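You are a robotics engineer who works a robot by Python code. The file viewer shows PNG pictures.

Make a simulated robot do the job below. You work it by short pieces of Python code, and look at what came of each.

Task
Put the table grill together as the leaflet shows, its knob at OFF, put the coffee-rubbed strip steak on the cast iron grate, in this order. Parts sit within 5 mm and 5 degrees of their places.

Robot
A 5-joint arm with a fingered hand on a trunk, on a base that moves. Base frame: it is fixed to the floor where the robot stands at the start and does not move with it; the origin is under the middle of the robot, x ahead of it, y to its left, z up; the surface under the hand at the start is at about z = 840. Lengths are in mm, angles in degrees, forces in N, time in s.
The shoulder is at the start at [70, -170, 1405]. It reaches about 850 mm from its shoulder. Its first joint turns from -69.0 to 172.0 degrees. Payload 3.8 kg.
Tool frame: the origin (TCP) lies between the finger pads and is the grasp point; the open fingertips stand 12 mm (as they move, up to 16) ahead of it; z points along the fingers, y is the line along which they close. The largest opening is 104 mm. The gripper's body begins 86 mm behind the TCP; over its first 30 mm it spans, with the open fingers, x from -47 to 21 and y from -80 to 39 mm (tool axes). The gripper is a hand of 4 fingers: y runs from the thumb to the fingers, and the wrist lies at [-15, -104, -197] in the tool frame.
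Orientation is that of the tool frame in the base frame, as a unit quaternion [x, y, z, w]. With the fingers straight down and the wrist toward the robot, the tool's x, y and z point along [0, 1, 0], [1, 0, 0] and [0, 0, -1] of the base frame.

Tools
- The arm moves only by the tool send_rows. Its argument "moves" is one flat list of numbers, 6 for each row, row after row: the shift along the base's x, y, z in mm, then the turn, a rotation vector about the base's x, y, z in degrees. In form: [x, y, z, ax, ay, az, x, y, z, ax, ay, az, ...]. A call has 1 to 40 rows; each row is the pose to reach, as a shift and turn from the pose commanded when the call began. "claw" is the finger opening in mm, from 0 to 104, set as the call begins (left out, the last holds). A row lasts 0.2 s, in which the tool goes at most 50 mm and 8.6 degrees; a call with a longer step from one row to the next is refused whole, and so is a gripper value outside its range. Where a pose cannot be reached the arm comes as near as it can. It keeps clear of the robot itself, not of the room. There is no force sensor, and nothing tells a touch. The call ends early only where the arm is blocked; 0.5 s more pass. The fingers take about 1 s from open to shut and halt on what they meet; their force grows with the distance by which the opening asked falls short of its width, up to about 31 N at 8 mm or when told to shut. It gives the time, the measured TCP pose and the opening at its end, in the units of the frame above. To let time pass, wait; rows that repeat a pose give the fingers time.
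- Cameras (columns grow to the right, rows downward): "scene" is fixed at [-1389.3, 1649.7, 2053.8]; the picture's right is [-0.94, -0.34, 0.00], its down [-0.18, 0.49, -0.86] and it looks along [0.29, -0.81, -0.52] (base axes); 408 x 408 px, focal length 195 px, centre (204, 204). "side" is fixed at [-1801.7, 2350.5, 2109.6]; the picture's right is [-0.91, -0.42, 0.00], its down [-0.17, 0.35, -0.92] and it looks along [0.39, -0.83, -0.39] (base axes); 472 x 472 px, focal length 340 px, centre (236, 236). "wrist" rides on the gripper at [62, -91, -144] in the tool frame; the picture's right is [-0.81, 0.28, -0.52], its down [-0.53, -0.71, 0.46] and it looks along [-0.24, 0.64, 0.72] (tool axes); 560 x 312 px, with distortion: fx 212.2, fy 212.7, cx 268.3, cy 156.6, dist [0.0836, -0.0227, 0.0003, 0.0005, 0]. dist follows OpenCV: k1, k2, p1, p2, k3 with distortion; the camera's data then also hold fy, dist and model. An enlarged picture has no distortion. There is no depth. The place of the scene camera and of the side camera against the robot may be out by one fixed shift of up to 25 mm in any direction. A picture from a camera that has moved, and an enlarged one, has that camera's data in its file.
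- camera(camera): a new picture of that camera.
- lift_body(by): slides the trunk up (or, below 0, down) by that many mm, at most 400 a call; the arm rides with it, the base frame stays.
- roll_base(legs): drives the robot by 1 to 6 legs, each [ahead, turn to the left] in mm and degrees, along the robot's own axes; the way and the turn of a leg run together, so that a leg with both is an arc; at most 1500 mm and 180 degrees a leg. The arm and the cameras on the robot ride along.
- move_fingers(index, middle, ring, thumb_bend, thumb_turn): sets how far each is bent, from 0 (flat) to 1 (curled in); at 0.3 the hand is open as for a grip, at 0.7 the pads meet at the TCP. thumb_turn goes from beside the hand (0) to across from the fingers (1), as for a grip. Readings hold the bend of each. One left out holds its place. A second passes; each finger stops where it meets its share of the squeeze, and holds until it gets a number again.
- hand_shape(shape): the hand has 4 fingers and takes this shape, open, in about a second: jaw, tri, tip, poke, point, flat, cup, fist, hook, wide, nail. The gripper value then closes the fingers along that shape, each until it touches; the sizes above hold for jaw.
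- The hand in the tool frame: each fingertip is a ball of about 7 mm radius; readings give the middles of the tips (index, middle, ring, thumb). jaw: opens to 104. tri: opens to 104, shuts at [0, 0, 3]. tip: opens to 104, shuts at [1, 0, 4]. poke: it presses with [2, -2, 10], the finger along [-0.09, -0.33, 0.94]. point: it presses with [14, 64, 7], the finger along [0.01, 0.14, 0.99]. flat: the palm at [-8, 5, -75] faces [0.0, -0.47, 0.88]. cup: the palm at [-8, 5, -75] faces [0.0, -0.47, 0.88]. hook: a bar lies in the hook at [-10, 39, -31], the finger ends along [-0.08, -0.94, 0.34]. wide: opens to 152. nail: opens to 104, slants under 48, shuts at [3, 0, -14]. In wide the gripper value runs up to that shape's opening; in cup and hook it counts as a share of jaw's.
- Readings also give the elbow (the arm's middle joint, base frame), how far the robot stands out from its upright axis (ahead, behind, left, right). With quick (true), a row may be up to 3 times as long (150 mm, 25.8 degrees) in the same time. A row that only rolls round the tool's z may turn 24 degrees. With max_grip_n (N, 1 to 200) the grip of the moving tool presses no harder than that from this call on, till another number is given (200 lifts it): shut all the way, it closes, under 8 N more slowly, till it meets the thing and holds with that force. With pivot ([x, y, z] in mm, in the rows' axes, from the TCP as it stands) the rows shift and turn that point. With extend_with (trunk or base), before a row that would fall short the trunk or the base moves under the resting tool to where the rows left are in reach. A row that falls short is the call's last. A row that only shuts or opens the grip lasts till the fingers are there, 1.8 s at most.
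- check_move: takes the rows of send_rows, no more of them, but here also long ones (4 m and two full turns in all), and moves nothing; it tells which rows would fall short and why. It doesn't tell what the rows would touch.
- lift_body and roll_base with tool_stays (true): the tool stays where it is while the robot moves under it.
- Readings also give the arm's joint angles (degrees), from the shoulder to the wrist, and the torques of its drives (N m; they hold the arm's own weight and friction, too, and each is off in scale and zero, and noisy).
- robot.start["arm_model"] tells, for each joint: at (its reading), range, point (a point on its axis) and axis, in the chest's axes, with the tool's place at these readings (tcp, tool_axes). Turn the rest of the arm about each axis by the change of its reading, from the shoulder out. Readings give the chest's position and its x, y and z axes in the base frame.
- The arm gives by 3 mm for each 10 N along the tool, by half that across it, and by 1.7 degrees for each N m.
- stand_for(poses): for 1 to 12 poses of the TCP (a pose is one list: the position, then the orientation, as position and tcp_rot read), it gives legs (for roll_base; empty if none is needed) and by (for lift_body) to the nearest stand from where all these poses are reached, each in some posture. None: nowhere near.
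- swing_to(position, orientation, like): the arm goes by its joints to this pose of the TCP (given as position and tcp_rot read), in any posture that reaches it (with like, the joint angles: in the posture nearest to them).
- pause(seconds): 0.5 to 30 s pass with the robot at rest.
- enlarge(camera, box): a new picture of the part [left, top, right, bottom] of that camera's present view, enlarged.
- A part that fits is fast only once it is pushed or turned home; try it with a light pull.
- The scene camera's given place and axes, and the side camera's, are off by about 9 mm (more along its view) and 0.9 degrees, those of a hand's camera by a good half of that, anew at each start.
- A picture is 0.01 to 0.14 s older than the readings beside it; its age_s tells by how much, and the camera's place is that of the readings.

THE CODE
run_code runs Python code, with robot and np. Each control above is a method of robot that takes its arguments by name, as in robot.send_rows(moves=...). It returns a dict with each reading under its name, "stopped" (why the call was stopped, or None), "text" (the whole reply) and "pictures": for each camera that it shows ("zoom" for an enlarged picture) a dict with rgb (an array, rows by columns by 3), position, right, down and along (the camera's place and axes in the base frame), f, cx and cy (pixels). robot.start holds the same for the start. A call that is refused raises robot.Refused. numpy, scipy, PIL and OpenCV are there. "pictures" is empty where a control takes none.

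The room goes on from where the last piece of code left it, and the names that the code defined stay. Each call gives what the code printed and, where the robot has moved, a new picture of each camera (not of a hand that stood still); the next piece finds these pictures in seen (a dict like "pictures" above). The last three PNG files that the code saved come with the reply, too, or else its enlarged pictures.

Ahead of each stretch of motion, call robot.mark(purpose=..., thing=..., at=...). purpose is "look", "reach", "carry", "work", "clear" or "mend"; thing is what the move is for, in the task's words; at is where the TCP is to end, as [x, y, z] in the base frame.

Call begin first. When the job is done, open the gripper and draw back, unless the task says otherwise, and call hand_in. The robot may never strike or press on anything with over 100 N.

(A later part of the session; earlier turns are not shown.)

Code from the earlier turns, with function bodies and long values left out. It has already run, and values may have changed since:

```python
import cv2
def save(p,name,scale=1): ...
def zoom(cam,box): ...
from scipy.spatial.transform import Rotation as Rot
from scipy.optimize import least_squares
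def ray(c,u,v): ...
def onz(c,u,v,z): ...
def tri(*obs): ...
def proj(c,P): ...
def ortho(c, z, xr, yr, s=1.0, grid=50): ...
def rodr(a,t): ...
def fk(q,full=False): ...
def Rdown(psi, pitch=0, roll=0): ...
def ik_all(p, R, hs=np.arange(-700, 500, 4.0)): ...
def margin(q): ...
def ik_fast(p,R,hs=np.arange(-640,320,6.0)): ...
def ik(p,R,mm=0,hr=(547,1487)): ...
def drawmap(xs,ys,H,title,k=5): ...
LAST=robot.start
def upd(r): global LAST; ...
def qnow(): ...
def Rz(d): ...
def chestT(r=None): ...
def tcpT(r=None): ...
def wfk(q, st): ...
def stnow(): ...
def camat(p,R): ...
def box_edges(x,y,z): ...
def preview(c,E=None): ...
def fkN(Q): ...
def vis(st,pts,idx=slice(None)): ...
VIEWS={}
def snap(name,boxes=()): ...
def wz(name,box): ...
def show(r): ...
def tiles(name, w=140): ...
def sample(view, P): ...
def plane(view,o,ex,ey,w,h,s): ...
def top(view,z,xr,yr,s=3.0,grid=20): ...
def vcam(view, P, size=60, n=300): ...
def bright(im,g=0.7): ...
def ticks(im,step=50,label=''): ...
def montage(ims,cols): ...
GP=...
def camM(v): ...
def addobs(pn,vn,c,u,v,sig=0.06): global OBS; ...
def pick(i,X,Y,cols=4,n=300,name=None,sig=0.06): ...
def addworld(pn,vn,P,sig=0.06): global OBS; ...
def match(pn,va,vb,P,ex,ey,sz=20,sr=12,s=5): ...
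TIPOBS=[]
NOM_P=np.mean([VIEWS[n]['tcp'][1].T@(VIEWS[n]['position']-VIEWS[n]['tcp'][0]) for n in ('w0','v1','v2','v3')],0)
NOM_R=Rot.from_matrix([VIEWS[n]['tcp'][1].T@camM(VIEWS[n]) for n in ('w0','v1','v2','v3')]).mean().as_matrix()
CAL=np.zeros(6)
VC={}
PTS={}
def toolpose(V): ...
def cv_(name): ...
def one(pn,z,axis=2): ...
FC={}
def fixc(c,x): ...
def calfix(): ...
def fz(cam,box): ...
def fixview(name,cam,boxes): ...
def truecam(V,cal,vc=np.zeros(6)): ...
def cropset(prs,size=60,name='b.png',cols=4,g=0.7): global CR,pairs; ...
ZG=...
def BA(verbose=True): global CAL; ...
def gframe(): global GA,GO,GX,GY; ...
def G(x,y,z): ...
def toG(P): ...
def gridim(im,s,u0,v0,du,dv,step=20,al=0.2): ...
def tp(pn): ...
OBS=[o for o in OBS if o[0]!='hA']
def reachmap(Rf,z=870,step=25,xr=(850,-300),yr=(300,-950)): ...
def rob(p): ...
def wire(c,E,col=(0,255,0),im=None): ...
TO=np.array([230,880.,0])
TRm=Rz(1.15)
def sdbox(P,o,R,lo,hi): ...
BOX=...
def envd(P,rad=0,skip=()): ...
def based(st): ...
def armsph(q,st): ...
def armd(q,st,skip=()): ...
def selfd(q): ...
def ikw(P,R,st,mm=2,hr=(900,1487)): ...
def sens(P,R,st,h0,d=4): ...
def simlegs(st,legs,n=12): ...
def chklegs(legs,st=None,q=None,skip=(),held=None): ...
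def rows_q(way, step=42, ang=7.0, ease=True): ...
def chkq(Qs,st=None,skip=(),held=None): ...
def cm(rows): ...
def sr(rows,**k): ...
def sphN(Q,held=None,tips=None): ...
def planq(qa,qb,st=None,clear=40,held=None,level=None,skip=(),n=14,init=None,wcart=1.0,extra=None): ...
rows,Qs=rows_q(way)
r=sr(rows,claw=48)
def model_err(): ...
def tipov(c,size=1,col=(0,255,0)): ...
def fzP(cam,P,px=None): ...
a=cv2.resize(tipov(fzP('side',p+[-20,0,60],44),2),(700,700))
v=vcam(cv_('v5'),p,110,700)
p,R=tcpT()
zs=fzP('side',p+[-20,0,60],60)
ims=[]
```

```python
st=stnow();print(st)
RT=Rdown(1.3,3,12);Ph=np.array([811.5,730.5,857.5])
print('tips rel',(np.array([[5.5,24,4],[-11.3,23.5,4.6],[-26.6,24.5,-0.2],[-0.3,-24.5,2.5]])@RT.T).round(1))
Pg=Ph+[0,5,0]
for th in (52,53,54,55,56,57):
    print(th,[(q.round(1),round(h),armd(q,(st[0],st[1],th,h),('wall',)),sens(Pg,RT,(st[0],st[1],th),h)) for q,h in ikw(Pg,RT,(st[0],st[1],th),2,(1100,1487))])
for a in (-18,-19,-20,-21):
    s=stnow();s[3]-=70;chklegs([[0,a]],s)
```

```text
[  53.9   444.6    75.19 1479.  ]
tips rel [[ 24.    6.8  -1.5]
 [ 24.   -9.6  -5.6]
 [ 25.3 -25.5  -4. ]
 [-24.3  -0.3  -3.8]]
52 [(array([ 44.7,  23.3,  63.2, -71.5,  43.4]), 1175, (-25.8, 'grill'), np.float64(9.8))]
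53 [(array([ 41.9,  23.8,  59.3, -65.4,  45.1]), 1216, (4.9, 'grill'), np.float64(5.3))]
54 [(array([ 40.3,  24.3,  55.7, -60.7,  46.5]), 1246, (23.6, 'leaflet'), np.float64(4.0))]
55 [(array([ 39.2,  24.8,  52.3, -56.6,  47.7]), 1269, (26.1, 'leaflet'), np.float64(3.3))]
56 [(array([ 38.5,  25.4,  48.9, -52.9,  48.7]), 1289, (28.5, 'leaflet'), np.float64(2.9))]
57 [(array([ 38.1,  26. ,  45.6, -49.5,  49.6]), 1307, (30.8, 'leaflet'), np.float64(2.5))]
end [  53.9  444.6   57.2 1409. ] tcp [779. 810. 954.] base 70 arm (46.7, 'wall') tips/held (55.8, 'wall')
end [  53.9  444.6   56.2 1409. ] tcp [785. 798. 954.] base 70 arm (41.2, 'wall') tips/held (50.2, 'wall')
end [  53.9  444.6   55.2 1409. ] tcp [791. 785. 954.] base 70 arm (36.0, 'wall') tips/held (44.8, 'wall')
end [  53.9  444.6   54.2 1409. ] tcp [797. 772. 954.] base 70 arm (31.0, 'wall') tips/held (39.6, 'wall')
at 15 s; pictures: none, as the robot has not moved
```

```python
r=upd(robot.hand_shape(shape='tri'));print(r['fingertips'],r['bend'],r['width'])
st=stnow();Pg=np.array([811.5,732,857.5])
qg,hg=ikw(Pg,RT,(st[0],st[1],56),2,(1100,1487))[0];print(qg,hg)
rows,Qs=rows_q([qnow(),qg]);chkq(Qs)
if cm(rows):
    r=sr(rows,claw=48);print(r['fingertips'],r['bend']);model_err()
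    chklegs([[0,-19]])
p,R=tcpT();zs=fzP('side',p+[-20,0,60],50);save(tipov(zs,2),'a.png')
```

```text
[[8.7, 56.1, 4.7], [-9.0, 59.0, 4.1], [-24.4, -6.8, -52.8], [-0.1, -59.8, 2.7]] [0.32, 0.3, 0.93, 0.3, 0.97] 103.2
[ 38.21  25.39  47.37 -51.11  48.79] 1299.286391722038
n 4 arm (146.5, 'wall') tips/held (131.8, 'wall') self 90 margin 21.5 end [ 675.1  965.2 1037.4]
every row is in reach
fingertips at the last pose, as now bent (base frame): [[723.0, 993.0, 1039.0], [732.0, 977.0, 1035.0], [678.0, 928.0, 1083.0], [619.0, 944.0, 1033.0]]
{'stopped': None, 'time_s': 17.2, 'position': [674.2, 964.2, 1038.4], 'width': 42.7, 'joint angles': [38.0, 25.4, 0.0, 47.9, 0.0, -51.7, 48.8], 'robot x, y, heading': [52.1, 440.5, 75.2], 'chest position': [53.8, 444.8, 1479.0], 'joint torques': [16.07, 4.42, 1.64, 5.2, -0.14, 0.54, -0.05]}
[[9.1, 27.9, 4.1], [-9.2, 28.0, 3.4], [-24.5, -7.0, -56.0], [1.3, -24.7, 2.1]] [0.54, 0.54, 0.96, 0.55, 1.0]
model-meas [-0.1  0.  -1. ] [-0.17  0.01  0.04]
end [  53.8  444.8   56.2 1479. ] tcp [ 809.  734. 1038.] base 70 arm (26.8, 'wall') tips/held (32.3, 'wall')
at 17 s; pictures: scene, wrist, side, a.png
```

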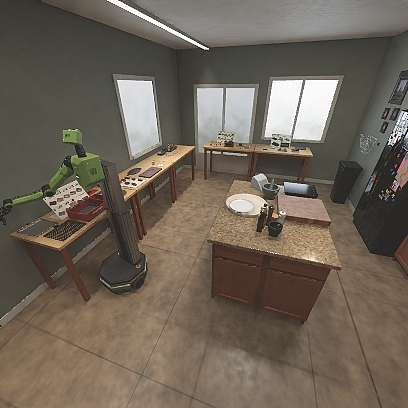

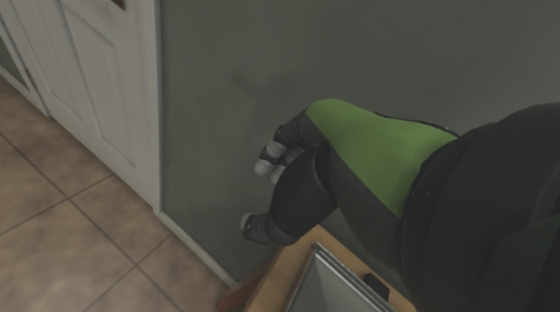

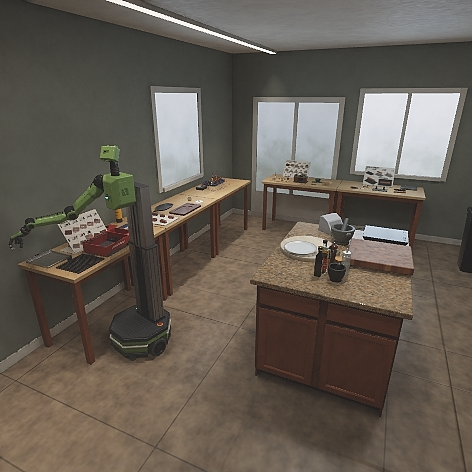

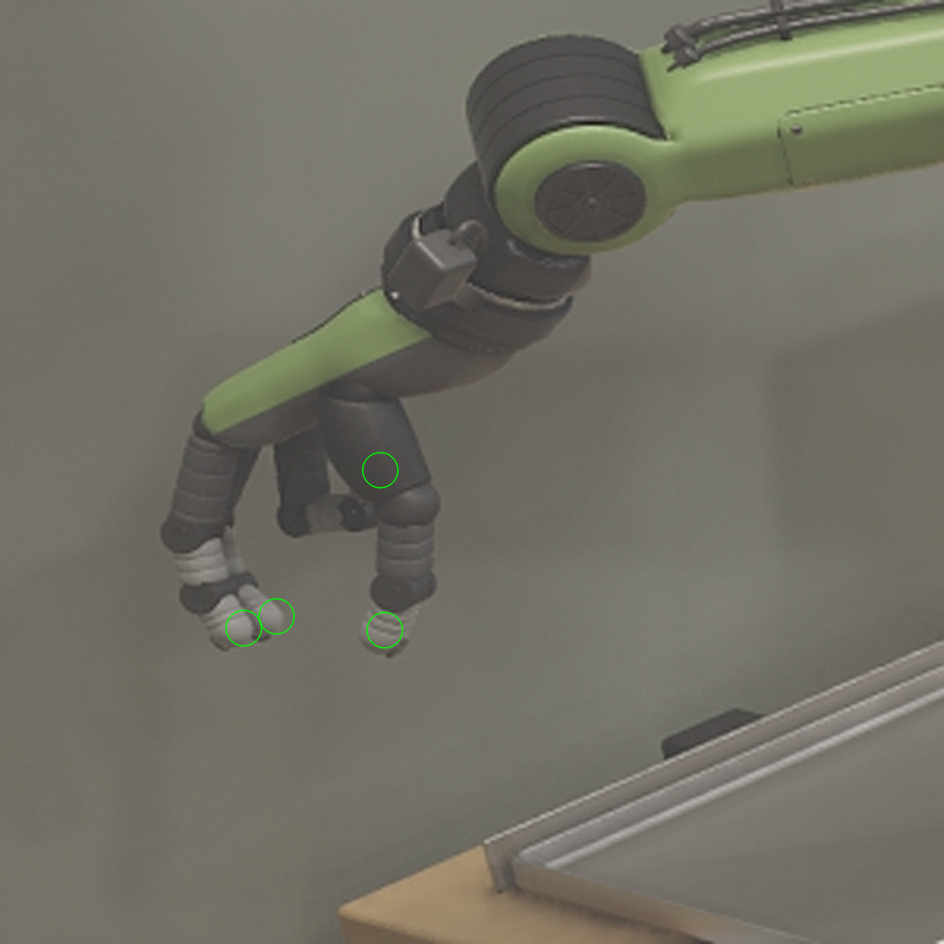

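```python
r=upd(robot.roll_base(legs=[[0,-19]]));show(r)
if r['stopped'] is None and r['position'][0]<818:
    r=upd(robot.lift_body(by=-125));show(r);print(r['fingertips'],r['tcp_rot']);model_err()
c=snap('v6');tiles('v6')
p,R=tcpT();print(np.degrees(Rot.from_matrix(R@RT.T).as_rotvec()))
save(np.hstack([cv2.resize(tipov(fzP(cam,[810,732,885],n),2),(700,700)) for cam,n in (('side',30),('scene',26))]),'a.png')
save(bright(top(cv_('v6'),861,(740,880),(660,880),5,10)),'b.png')
```

```text
{'stopped': None, 'time_s': 18.9, 'position': [809.9, 734.7, 1036.7], 'width': 47.1, 'joint angles': [38.1, 25.3, 0.0, 47.6, 0.0, -51.3, 48.9], 'robot x, y, heading': [54.3, 444.0, 56.1], 'chest position': [55.1, 442.9, 1479.7], 'joint torques': [15.03, 5.61, 1.53, 5.58, -0.12, 0.36, 0.0]}
{'stopped': None, 'time_s': 20.9, 'position': [809.9, 733.6, 912.8], 'width': 47.1, 'joint angles': [38.2, 25.4, 0.0, 47.4, 0.0, -51.2, 48.8], 'robot x, y, heading': [54.3, 444.0, 56.1], 'chest position': [53.3, 444.3, 1354.5], 'joint torques': [15.25, 4.41, 1.39, 5.12, -0.13, 0.51, -0.01]}
[[8.0, 30.8, 3.8], [-8.8, 30.6, 4.6], [-24.5, -7.0, -56.0], [0.0, -31.9, 2.9]] [0.692, 0.714, 0.091, -0.057]
model-meas [0.2 0.6 0.1] [-0.03 -0.05 -0.  ]
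[-0.02  0.07  0.18]
at 21 s; pictures: scene, wrist, side, a.png, b.png
```

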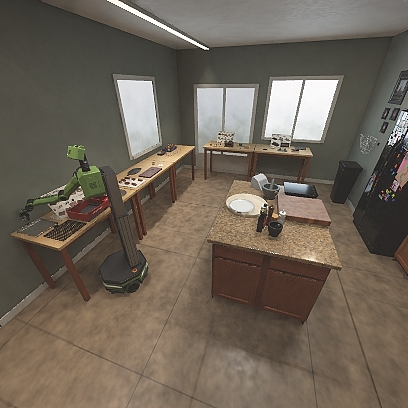

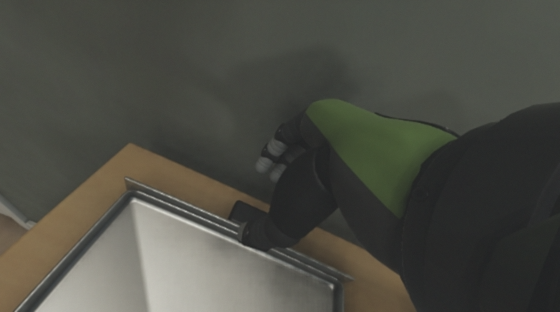

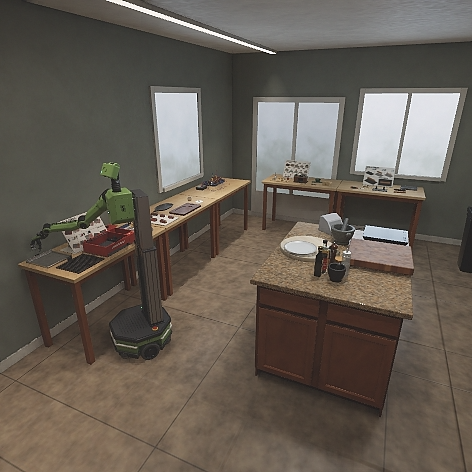

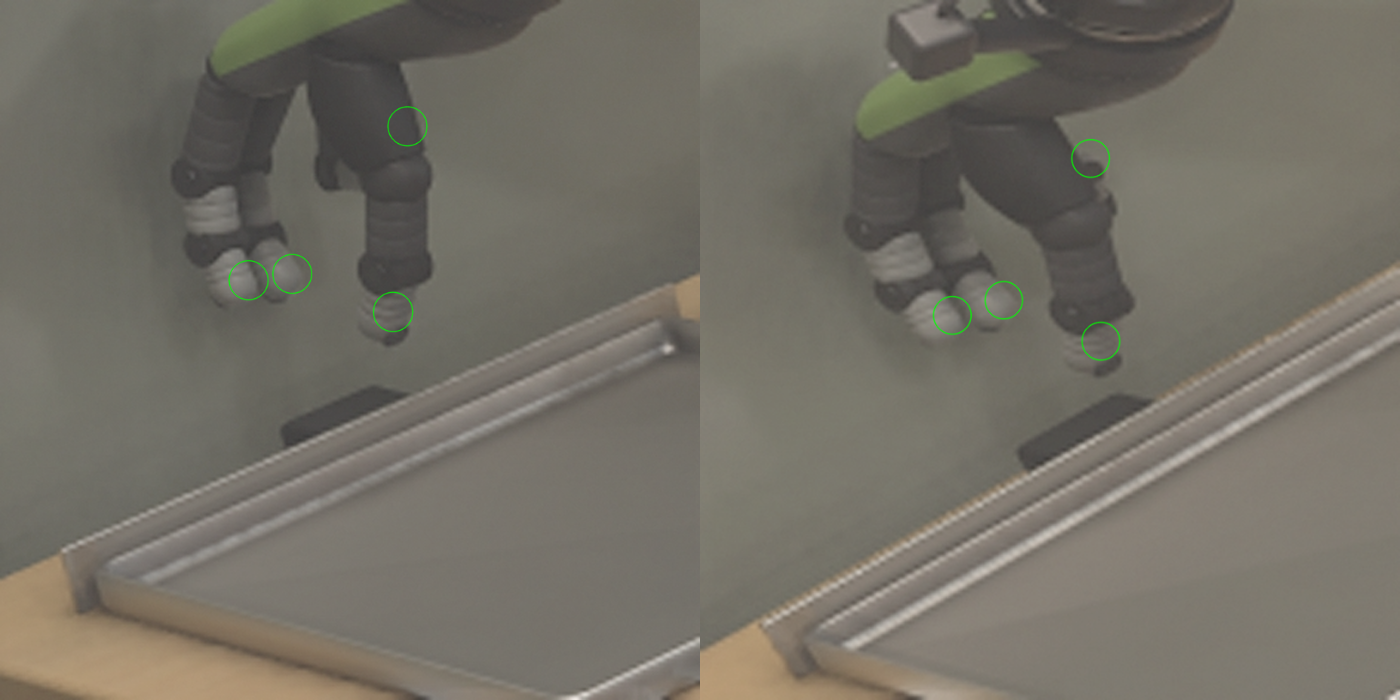

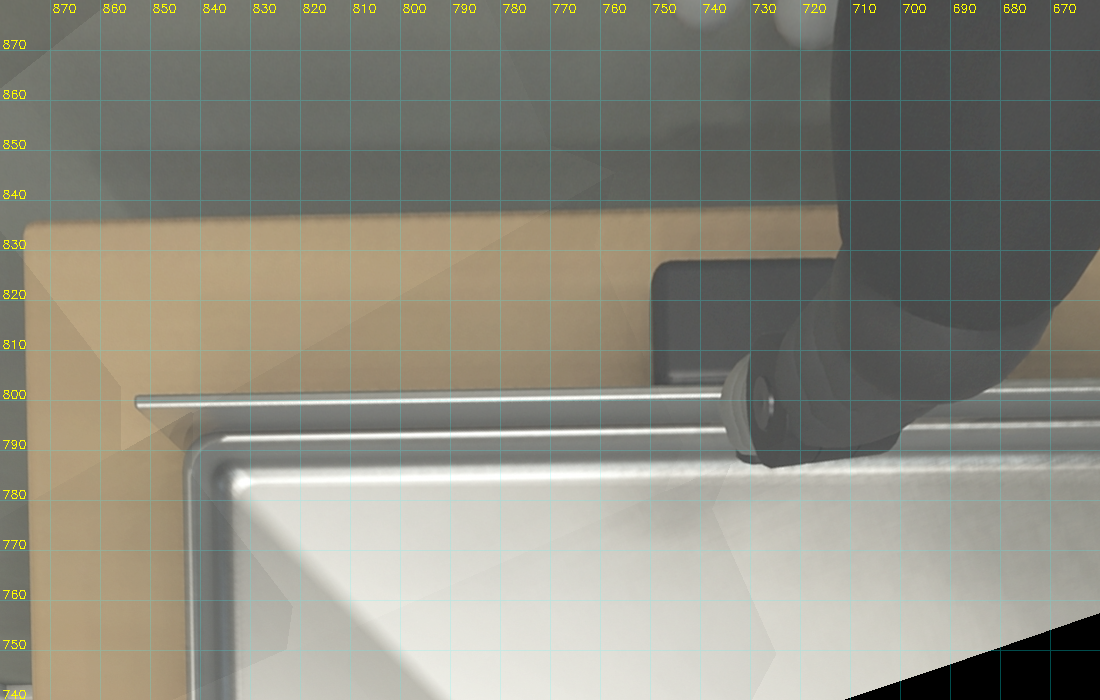

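```python
p,R=tcpT();TW=[p+R@np.array(t) for t in LAST['fingertips']]
KN=[]   # known world points seen by fixed cameras
for cam,vn,n,uvs in (('side','S0',30,[(233,285),(279,279),(384,320)]),('scene','C0',26,[(238,322),(290,308),(390,351)])):
    c=fzP(cam,[810,732,885],n);k=c['rgb'].shape[0]/700
    for P,(u,v) in zip([TW[0],TW[1],TW[3]],uvs):
        KN.append((vn,P,camM(c).T@ray(c,u*k,v*k)[1],0.035))
GP.update({'plR':[803,607,863]})
cropset([('plT','v6'),('tFL','v6'),('plR','v6'),('plR','S0'),('plR','C0'),('grFL','v4'),('plT','v5'),('tFL','v5')],50,'b.png',4)
v=vcam(cv_('v6'),TW[0],40,600);save(tipov(v),'a.png');v6t=vcam(VIEWS['v6'],TW[0],40,600)
```

```text
at 21 s; pictures: b.png, a.png
```

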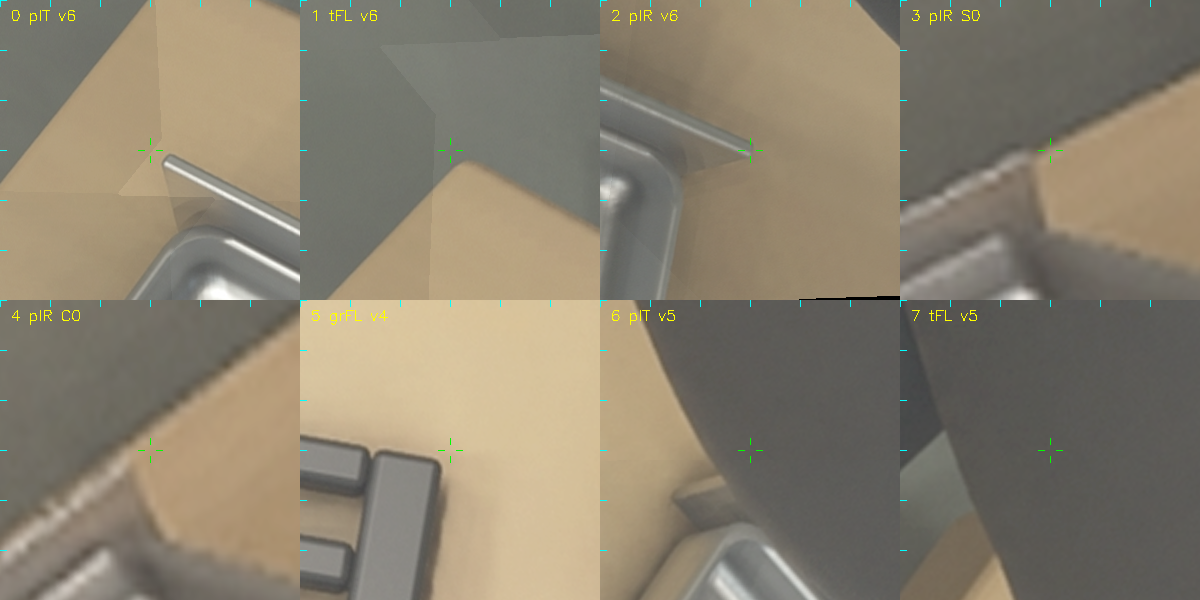

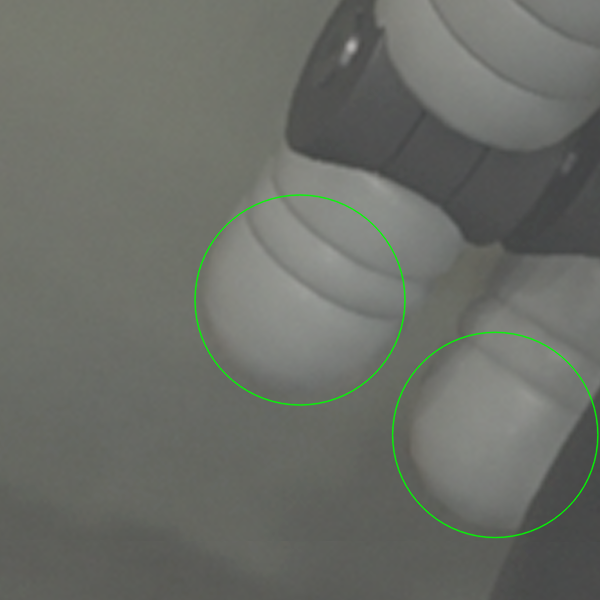

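```python
pick(0,163,159);pick(1,467,158,sig=.15);pick(2,752,154);pick(3,1033,152,sig=.025);pick(4,128,455,sig=.025);pick(5,442,460)
V6=cv_('v6')
for k,uv in ((0,(302,296)),(1,(502,435))):
    TIPOBS.append((np.array(LAST['fingertips'][k]),camM(V6).T@ray(v,*uv)[1],0.15))
ZG.append((['plT','plR'],0.4))
def BA(verbose=True,only=None):
    global CAL
    cnt={}
    for o in OBS: cnt[o[0]]=cnt.get(o[0],0)+1
    ob=[o for o in OBS if cnt[o[0]]>1];pn=sorted({o[0] for o in ob});vn=sorted({o[1] for o in ob})
    X0=[]
    for n in pn:
        A=np.zeros((3,3));b=np.zeros(3)
        for o in ob:
            if o[0]==n:
                c,M=truecam(VIEWS[o[1]],CAL,VC.get(o[1],np.zeros(6)));d=M@o[2];d/=np.linalg.norm(d);Q=np.eye(3)-np.outer(d,d);A+=Q;b+=Q@c
        X0.append(np.linalg.solve(A,b))
    pi=np.array([pn.index(o[0]) for o in ob]);vi=np.array([vn.index(o[1]) for o in ob]);D=np.array([o[2]/np.linalg.norm(o[2]) for o in ob]);SG=np.radians([o[3] for o in ob])
    fx=np.array(['fixed' in VIEWS[n] for n in vn]);sp=np.where(fx,18,0.7)[:,None];sr=np.where(fx,0.9,0.08)[:,None]
    def f(x):
        cal=x[:6];vc=x[6:6+6*len(vn)].reshape(-1,6);X=x[6+6*len(vn):].reshape(-1,3)
        cs=[truecam(VIEWS[n],cal,vc[i]) for i,n in enumerate(vn)];C=np.array([c[0] for c in cs]);M=np.array([c[1] for c in cs])
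        d=np.einsum('nji,nj->ni',M[vi],X[pi]-C[vi]);d/=np.linalg.norm(d,axis=1)[:,None]
        r=[((d-D)/SG[:,None]).ravel(),cal[:3]/5,cal[3:]/0.5,(vc[:,:3]/sp).ravel(),(vc[:,3:]/sr).ravel()]
        Mc=NOM_R@Rot.from_rotvec(np.radians(cal[3:])).as_matrix()
        for P,dd,sg in TIPOBS:
            q=Mc.T@(P-NOM_P-cal[:3]);r.append((q/np.linalg.norm(q)-dd/np.linalg.norm(dd))/np.radians(sg))
        for g,s in ZG:
            z=np.array([X[pn.index(n)][2] for n in g if n in pn])
            if len(z)>1: r.append((z-z.mean())/s)
        for n,P,dd,sg in KN:
            i=vn.index(n);q=M[i].T@(P-C[i]);r.append((q/np.linalg.norm(q)-dd/np.linalg.norm(dd))/np.radians(sg))
        return np.concatenate(r)
    v0=[FC[VIEWS[n]['fixed']] if 'fixed' in VIEWS[n] else VC.get(n,np.zeros(6)) for n in vn]
    x0=np.concatenate([CAL,np.ravel(v0),np.ravel(X0)])
    s=least_squares(f,x0,loss='soft_l1',f_scale=2.0,x_scale='jac',max_nfev=30);x=s.x;CAL=x[:6]
    cov=np.linalg.inv(s.jac.T@s.jac)
    for i,n in enumerate(vn):
        VC[n]=x[6+6*i:12+6*i]
        if fx[i]: FC[VIEWS[n]['fixed']]=VC[n]
    for i,n in enumerate(pn): PTS[n]=x[6+6*len(vn)+3*i:][:3]
    r=f(x);ro=np.linalg.norm(r[:3*len(ob)].reshape(-1,3),axis=1)
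    print('cal',CAL,'sd',np.sqrt(np.diag(cov)[:6]),'rms',np.sqrt((ro**2).mean()).round(2),'bad',[(ob[i][0],ob[i][1],ro[i].round(1)) for i in np.where(ro>2.5)[0]])
    print('known res',np.linalg.norm(r[-3*len(KN):].reshape(-1,3),axis=1).round(1))
    if verbose:
        for n in vn: print(n,VC[n])
    for n in pn:
        if (only is None and not n[2:].isdigit()) or (only and n in only): print(n,PTS[n].round(1),end='; ')
BA()
save(bright(top(cv_('v6'),860,(740,880),(660,880),5,10)),'b.png')
```

```text
cal [-4.45 -1.25 -9.57  0.13  0.21  0.15] sd [0.62 0.79 0.92 0.09 0.1  0.07] rms 0.4 bad []
known res [0.6 0.3 0.4 0.4 0.3 0.5]
C0 [ 6.1  -1.09 -8.88  0.06 -0.25 -0.81]
S0 [ 17.35  -2.08 -11.17  -0.58  -0.09   0.26]
v1 [ 0.33  0.17  0.26  0.01 -0.01 -0.02]
v2 [-0.72 -0.46 -0.14  0.01  0.02 -0.01]
v3 [-0.01 -0.12 -0.23 -0.02  0.    0.02]
v4 [ 0.17  0.13  0.04  0.01 -0.01 -0.  ]
v6 [-0.02 -0.01 -0.05 -0.01  0.    0.01]
w0 [ 0.04  0.09  0.1   0.01 -0.   -0.  ]
blkA [ 590.4 -218.2  853.9]; blkB [ 615.1 -217.6  853.9]; gFL [270.5 499.9 940. ]; gRL [529.1 510.5 940.1]; gRR [546.4 112.7 939.7]; grFL [504.6 809.1 851.6]; grNL [266.2 798.5 851.7]; knob [ 672.9 -220.1  861.5]; knobO [ 661.9 -209.5  861.9]; lfBL [576.6 562.6 845.1]; lfTL [ 727.4  563.4 1105.2]; mntA [438.7 478.9 910.7]; mntA2 [437.3 498.8 910.8]; mntB [362.7 475.9 910.4]; mntB2 [362.1 495.8 910.8]; off [332.5 214.2 939.9]; plR [800.2 607.9 865.8]; plT [796.4 851.4 865.6]; ridge [ 664.5 -173.4  863.7]; t2 [ 871.6 -281.4  838.6]; tFL [848.1 888.4 838.4]; tNL [229.8 877.  839. ]; tentF [ 692.3 -172.9  843.6]; tentN [ 634.1 -174.5  843.3];
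at 21 s; pictures: b.png
```

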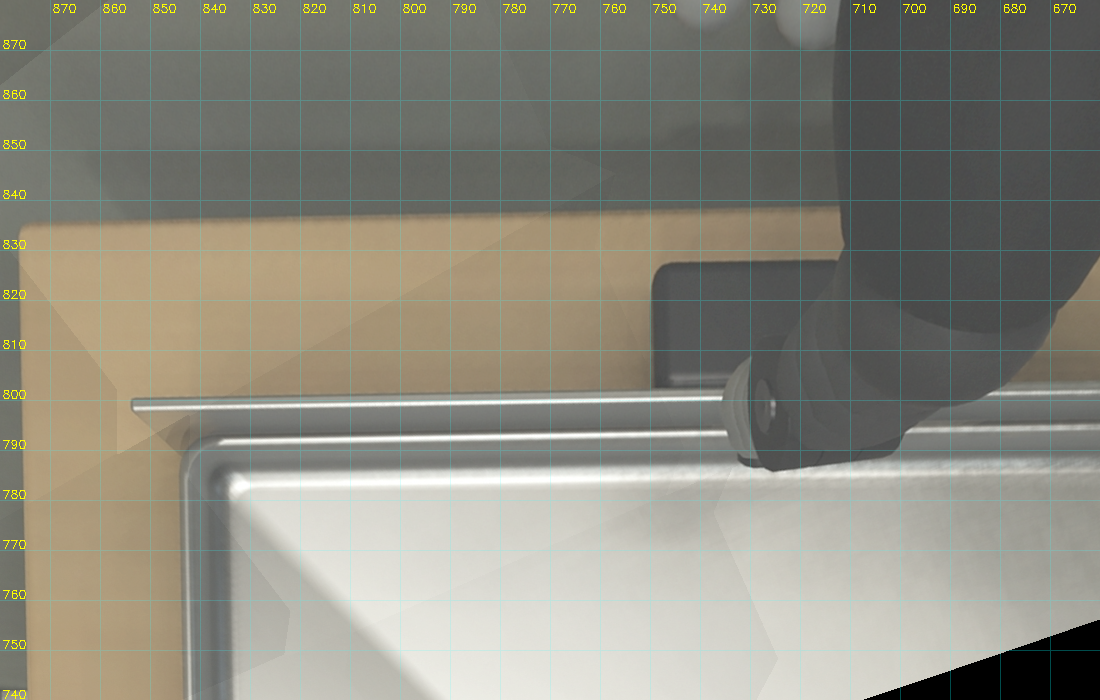

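```python
gframe();GR=np.stack([GX,GY,[0,0,1]],1);BOX['grill']=(GO,GR,[0,-400,840],[260,0,940]);BOX['table']=(TO,TRm,[0,-3500,735],[620,0,841.5])
robot.mark(purpose='reach',thing='drip tray',at=[810,733,858])
r=upd(robot.lift_body(by=-54.3));show(r);print(r['fingertips'])
T0=np.array(r['joint torques'])
def pair(P,ns=(30,26),name='a.png',tips=False,g=0.7):
    ims=[]
    for cam,n in zip(('side','scene'),ns):
        c=fzP(cam,P,n);ims.append(cv2.resize(tipov(c,2) if tips else bright(c['rgb'],g),(700,700),interpolation=cv2.INTER_CUBIC))
    save(np.hstack(ims),name)
if r['stopped'] is None and abs(r['position'][2]-858.3)<2.5:
    r=sr([0]*6,claw=0);print(r['fingertips'],r['bend'])
pair([810,732,870])
save(wz('t',[170,110,340,290]),'b.png',2)
```

```text
ang [2.35 2.49]
{'stopped': None, 'time_s': 22.1, 'position': [810.0, 734.9, 857.9], 'width': 47.1, 'joint angles': [38.4, 25.2, 0.0, 46.7, 0.0, -50.7, 48.7], 'robot x, y, heading': [54.3, 444.0, 56.1], 'chest position': [53.7, 443.5, 1302.8], 'joint torques': [14.57, 4.04, 1.52, 4.74, -0.12, 0.39, -0.03]}
[[8.0, 30.8, 3.8], [-8.8, 30.6, 4.6], [-24.5, -7.0, -56.0], [0.0, -31.9, 2.9]]
{'stopped': None, 'time_s': 23.4, 'position': [810.2, 734.3, 857.3], 'width': 28.8, 'joint angles': [38.3, 25.2, 0.0, 46.7, 0.0, -50.6, 48.8], 'robot x, y, heading': [54.3, 444.0, 56.1], 'chest position': [54.2, 443.6, 1302.8], 'joint torques': [15.57, 5.24, 1.45, 5.54, -0.15, 0.51, -0.02]}
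[[7.7, 21.0, 4.3], [-8.0, 20.6, 3.9], [-24.6, -6.9, -56.7], [1.4, -22.3, 3.0]] [0.59, 0.59, 0.96, 0.58, 1.0]
at 23 s; pictures: scene, wrist, side, a.png, b.png
```

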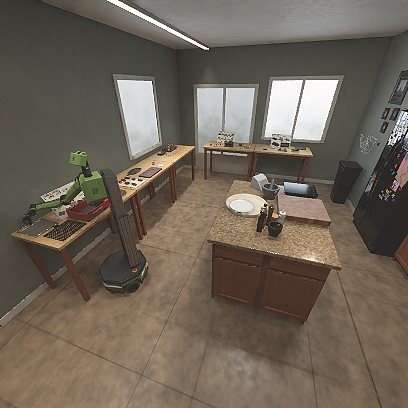

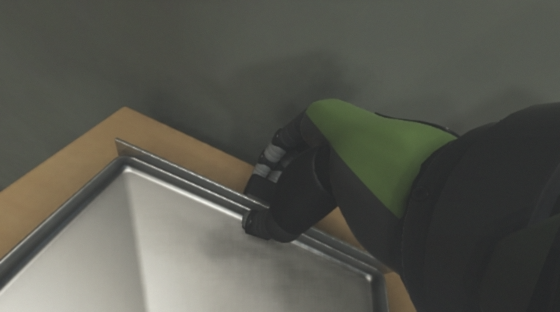

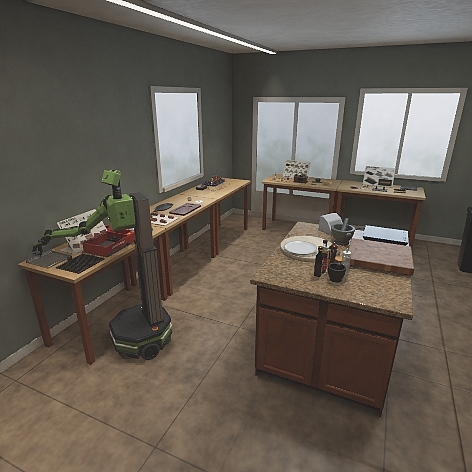

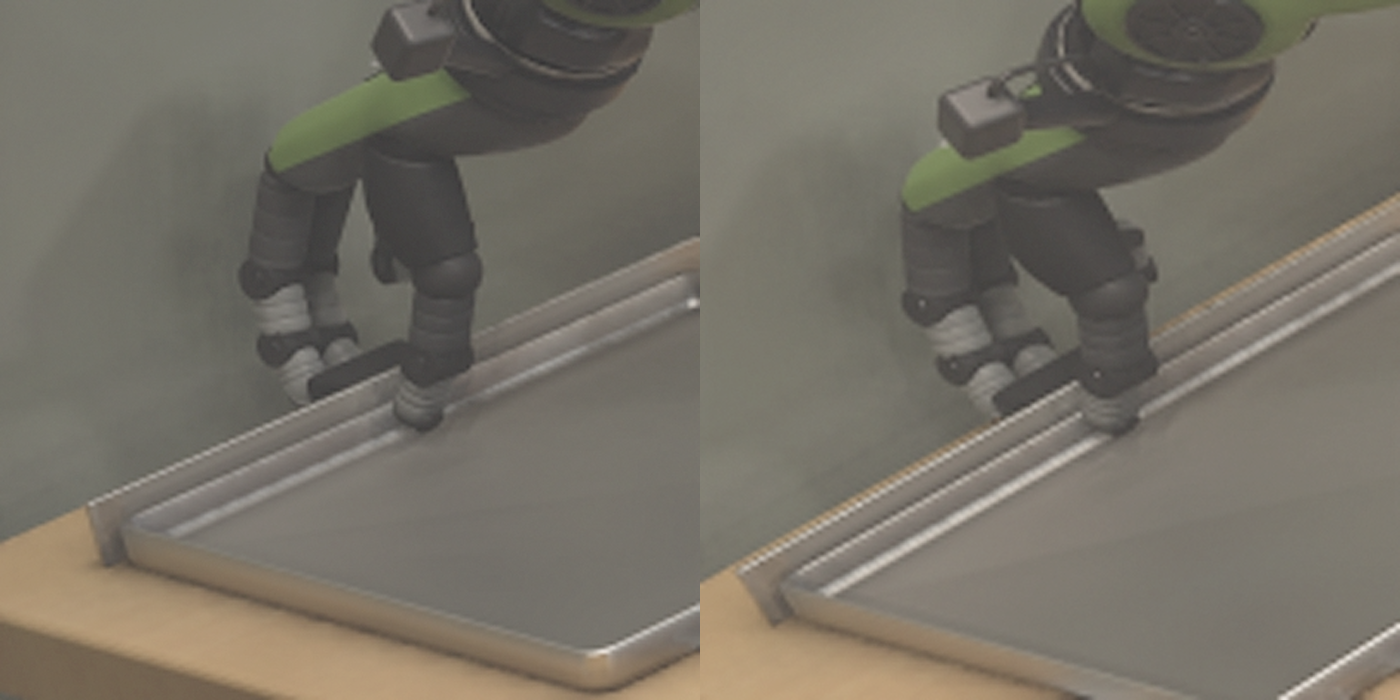

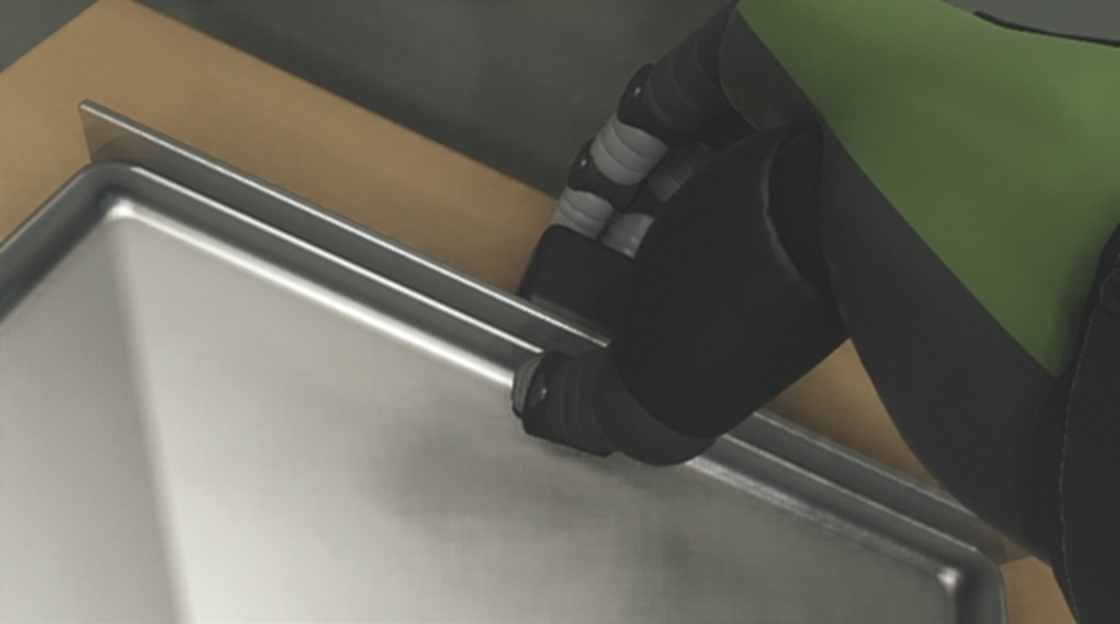

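```python
snap('g0');tiles('g0')
robot.mark(purpose='carry',thing='drip tray',at=[20,350,872])
r=upd(robot.lift_body(by=30));show(r);print(r['fingertips'],r['bend'],r['tcp_rot']);model_err()
snap('g1');tiles('g1')
pair([690,732,870],(56,50))
save(np.vstack([VIEWS['g0']['rgb'],VIEWS['g1']['rgb']]),'b.png',2)
```

```text
{'stopped': None, 'time_s': 24.5, 'position': [809.9, 732.8, 887.6], 'width': 22.8, 'joint angles': [37.4, 25.6, 0.0, 48.9, 0.0, -51.7, 49.1], 'robot x, y, heading': [54.3, 444.0, 56.1], 'chest position': [54.2, 443.9, 1328.4], 'joint torques': [17.15, 5.89, 1.55, 6.5, -0.14, 0.43, 0.03]}
[[8.9, 18.9, 2.9], [-8.6, 20.5, 2.9], [-25.1, -4.3, -65.5], [0.4, -22.0, 3.1]] [0.61, 0.61, 1.0, 0.59, 1.0] [0.692, 0.714, 0.093, -0.055]
model-meas [ 0.  -0.9  0.1] [-0.   -0.02  0.03]
at 24 s; pictures: scene, wrist, side, a.png, b.png
```

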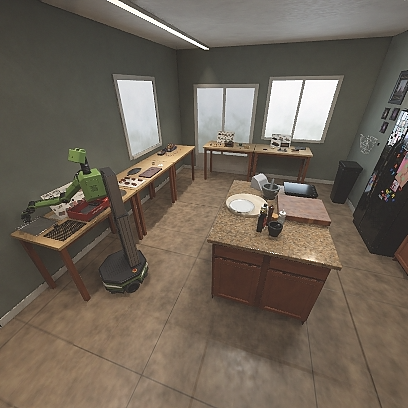

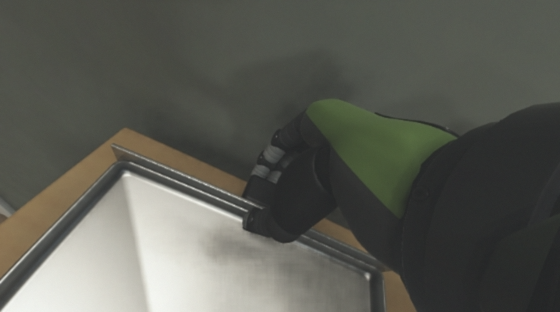

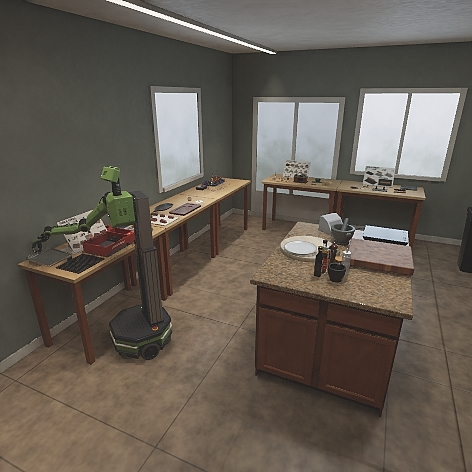

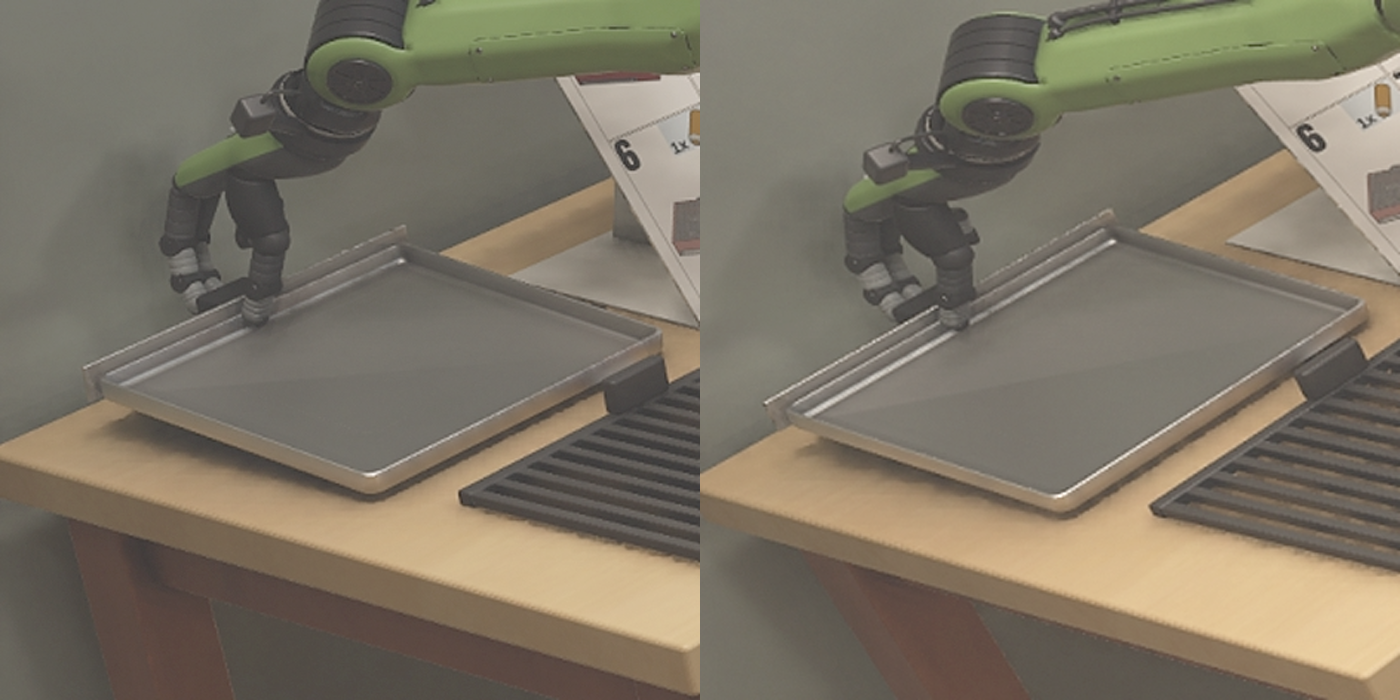

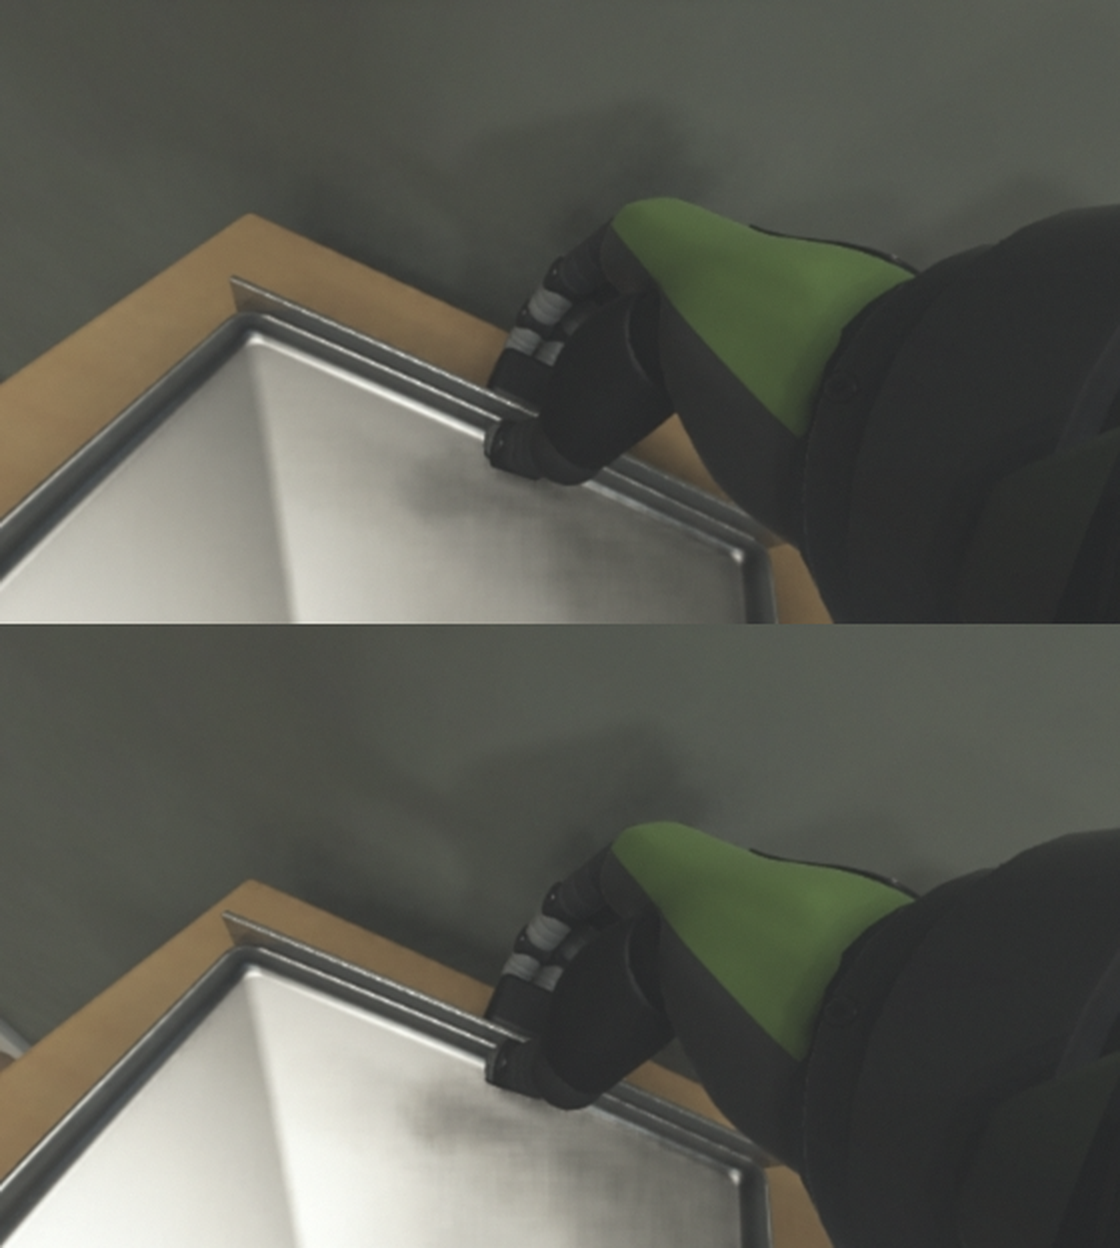

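```python
# tray frame: origin on the table under the plate's middle, x from the handle toward the free end, z up
TRO=np.array([798.3,729.6,841.5]);TRR=Rz(180.9)
def rrect(x0,x1,hw,z,r=7):
    P=[]
    for cx,cy,a0 in ((x1-r,hw-r,0),(x0+r,hw-r,90),(x0+r,-hw+r,180),(x1-r,-hw+r,270)):
        P+=[[cx+r*np.cos(t),cy+r*np.sin(t),z] for t in np.radians(np.linspace(a0,a0+90,4))]
    P=np.array(P+P[:1]);return list(zip(P[:-1],P[1:]))
TRE=rrect(1,242,116,15.5)+[(np.array(a,float),np.array(b,float)) for a,b in [((0,-121.7,24.2),(0,121.7,24.2)),((0,-121.7,24.2),(0,-121.7,1)),((0,121.7,24.2),(0,121.7,1))]]+box_edges((-28,-1),(-20,20),(21,21.01))
def place(E,o,R): return [(o+R@a,o+R@b) for a,b in E]
def overlay(c,E,k=1.5,col=(0,255,0),g=0.7):
    im=np.ascontiguousarray(cv2.resize(bright(c['rgb'],g),None,fx=k,fy=k,interpolation=cv2.INTER_CUBIC))
    for a,b in E:
        uv=proj(c,np.linspace(a,b,8))*k
        for i in range(7):
            if np.abs(uv[i:i+2]).max()<4000: cv2.line(im,tuple(int(round(v*16-8)) for v in uv[i]),tuple(int(round(v*16-8)) for v in uv[i+1]),col,1,cv2.LINE_AA,4)
    return im
ims=[overlay(vcam(cv_(n),[680,730,850],400,700),place(TRE,TRO,TRR),1) for n in ('S0','v4')]
fixview('S1','side',[[10,225,70,285]]);fixview('C1','scene',[[3,200,55,252]])
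ims+=[overlay(vcam(cv_(n),[680,730,865],400,700),place(TRE,TRO,TRR),1) for n in ('S1','C1')]
save(montage(ims,2),'a.png')
```

```text
at 24 s; pictures: a.png
```

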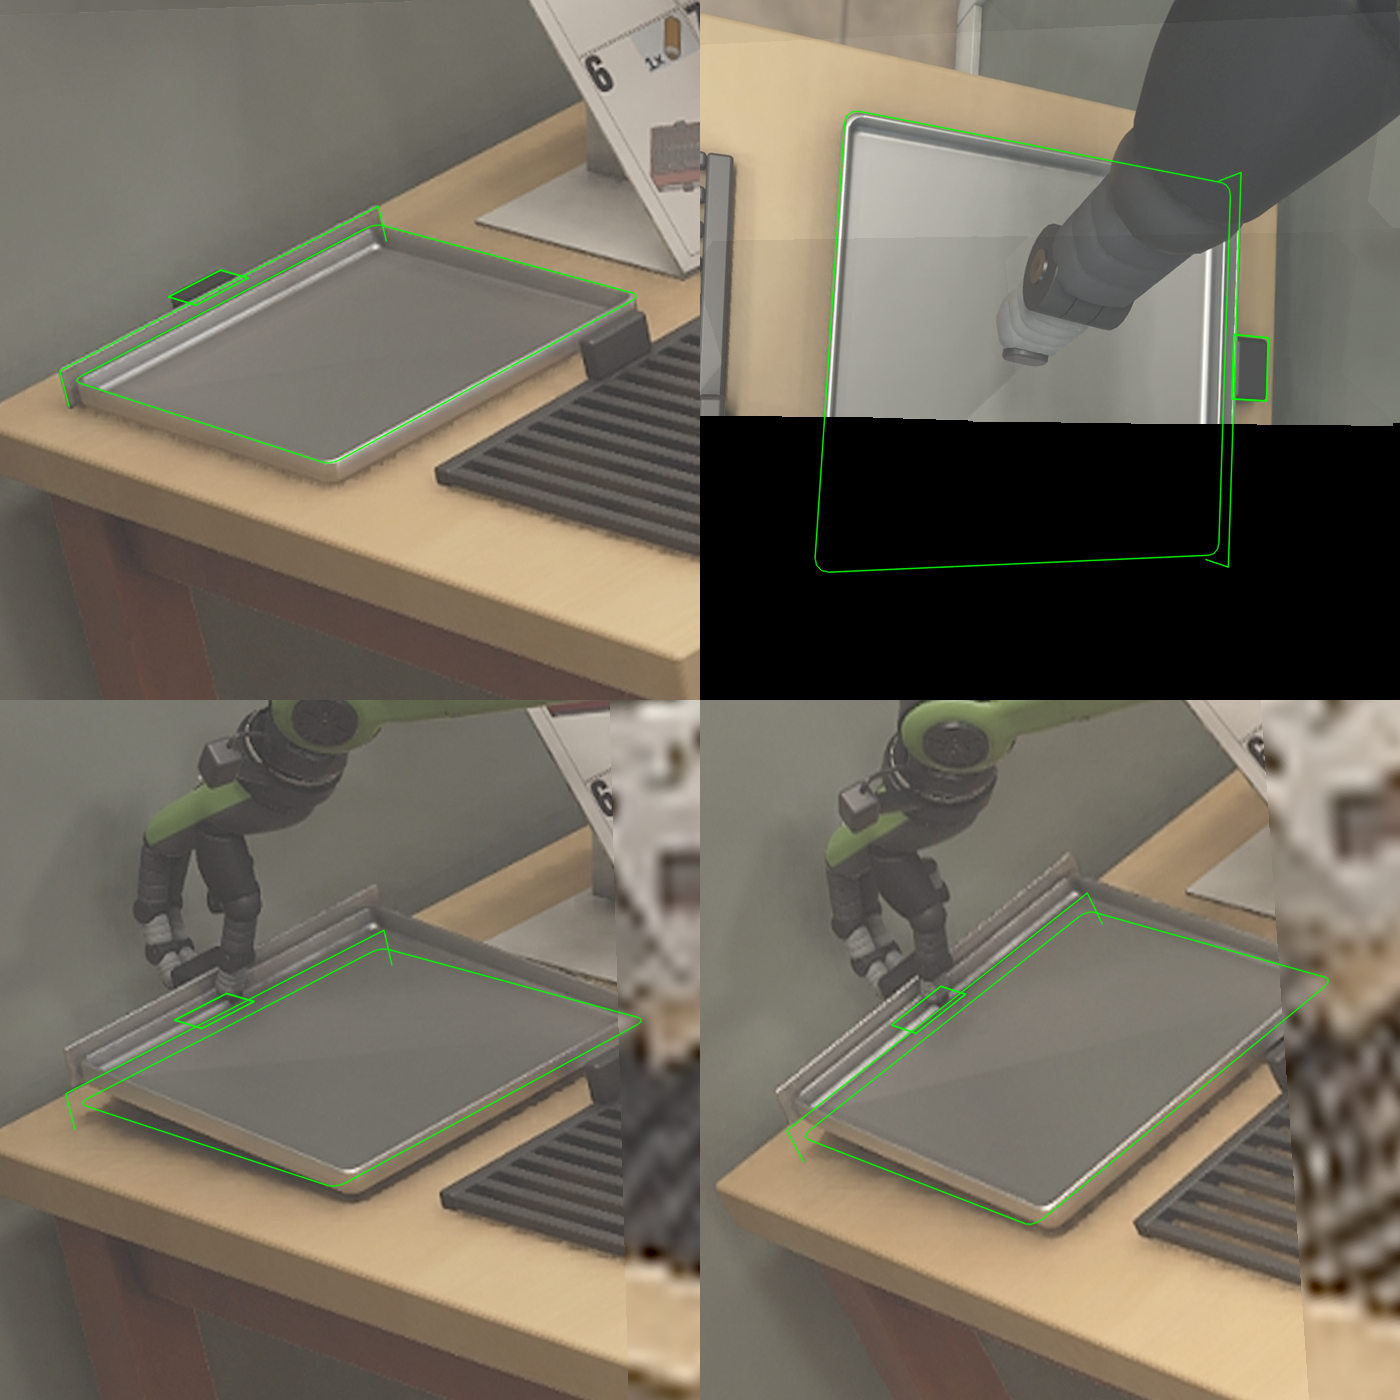

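```python
r=upd(robot.pause(seconds=2));show(r);print(r['fingertips'],r['bend'])
snap('g2');tiles('g2')
def flow(a,b,box):
    l,t,rr,bb=box;A=cv2.cvtColor(a[t:bb,l:rr],cv2.COLOR_RGB2GRAY).astype(np.float32);B_=cv2.cvtColor(b[t:bb,l:rr],cv2.COLOR_RGB2GRAY).astype(np.float32)
    return np.round(cv2.phaseCorrelate(A,B_,cv2.createHanningWindow(A.shape[::-1],cv2.CV_32F))[0],2)
for bx in ([100,135,160,195],[340,245,400,305],[0,220,60,290]): print(flow(VIEWS['g1']['rgb'],VIEWS['g2']['rgb'],bx))
fixview('S2','side',[[10,225,70,285],[40,225,100,285]]);fixview('C2','scene',[[3,200,55,252],[30,195,82,247]])
ims=[bright(vcam(cv_(n),[680,730,865],400,700)['rgb']) for n in ('S1','S2')]
ims.append(np.clip(np.abs(ims[0].astype(int)-ims[1])*5,0,255).astype(np.uint8));ims.append(bright(vcam(cv_('g2'),[800,735,885],120,700)['rgb'],0.5))
save(montage(ims,2),'a.png')
```

```text
{'stopped': None, 'time_s': 26.5, 'position': [809.7, 733.1, 887.8], 'width': 22.2, 'joint angles': [37.8, 25.5, 0.0, 48.4, 0.0, -51.9, 49.1], 'robot x, y, heading': [54.3, 444.0, 56.1], 'chest position': [53.8, 443.8, 1328.4], 'joint torques': [17.03, 5.59, 1.66, 6.13, -0.15, 0.51, 0.06]}
[[8.9, 19.5, 4.2], [-8.0, 19.9, 3.7], [-24.9, -4.0, -66.1], [0.4, -22.0, 3.1]] [0.61, 0.61, 1.0, 0.59, 1.0]
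[ 0.21 -1.4 ]
[-0.7   1.34]
[-3.98  0.08]
at 26 s; pictures: scene, wrist, side, a.png
```

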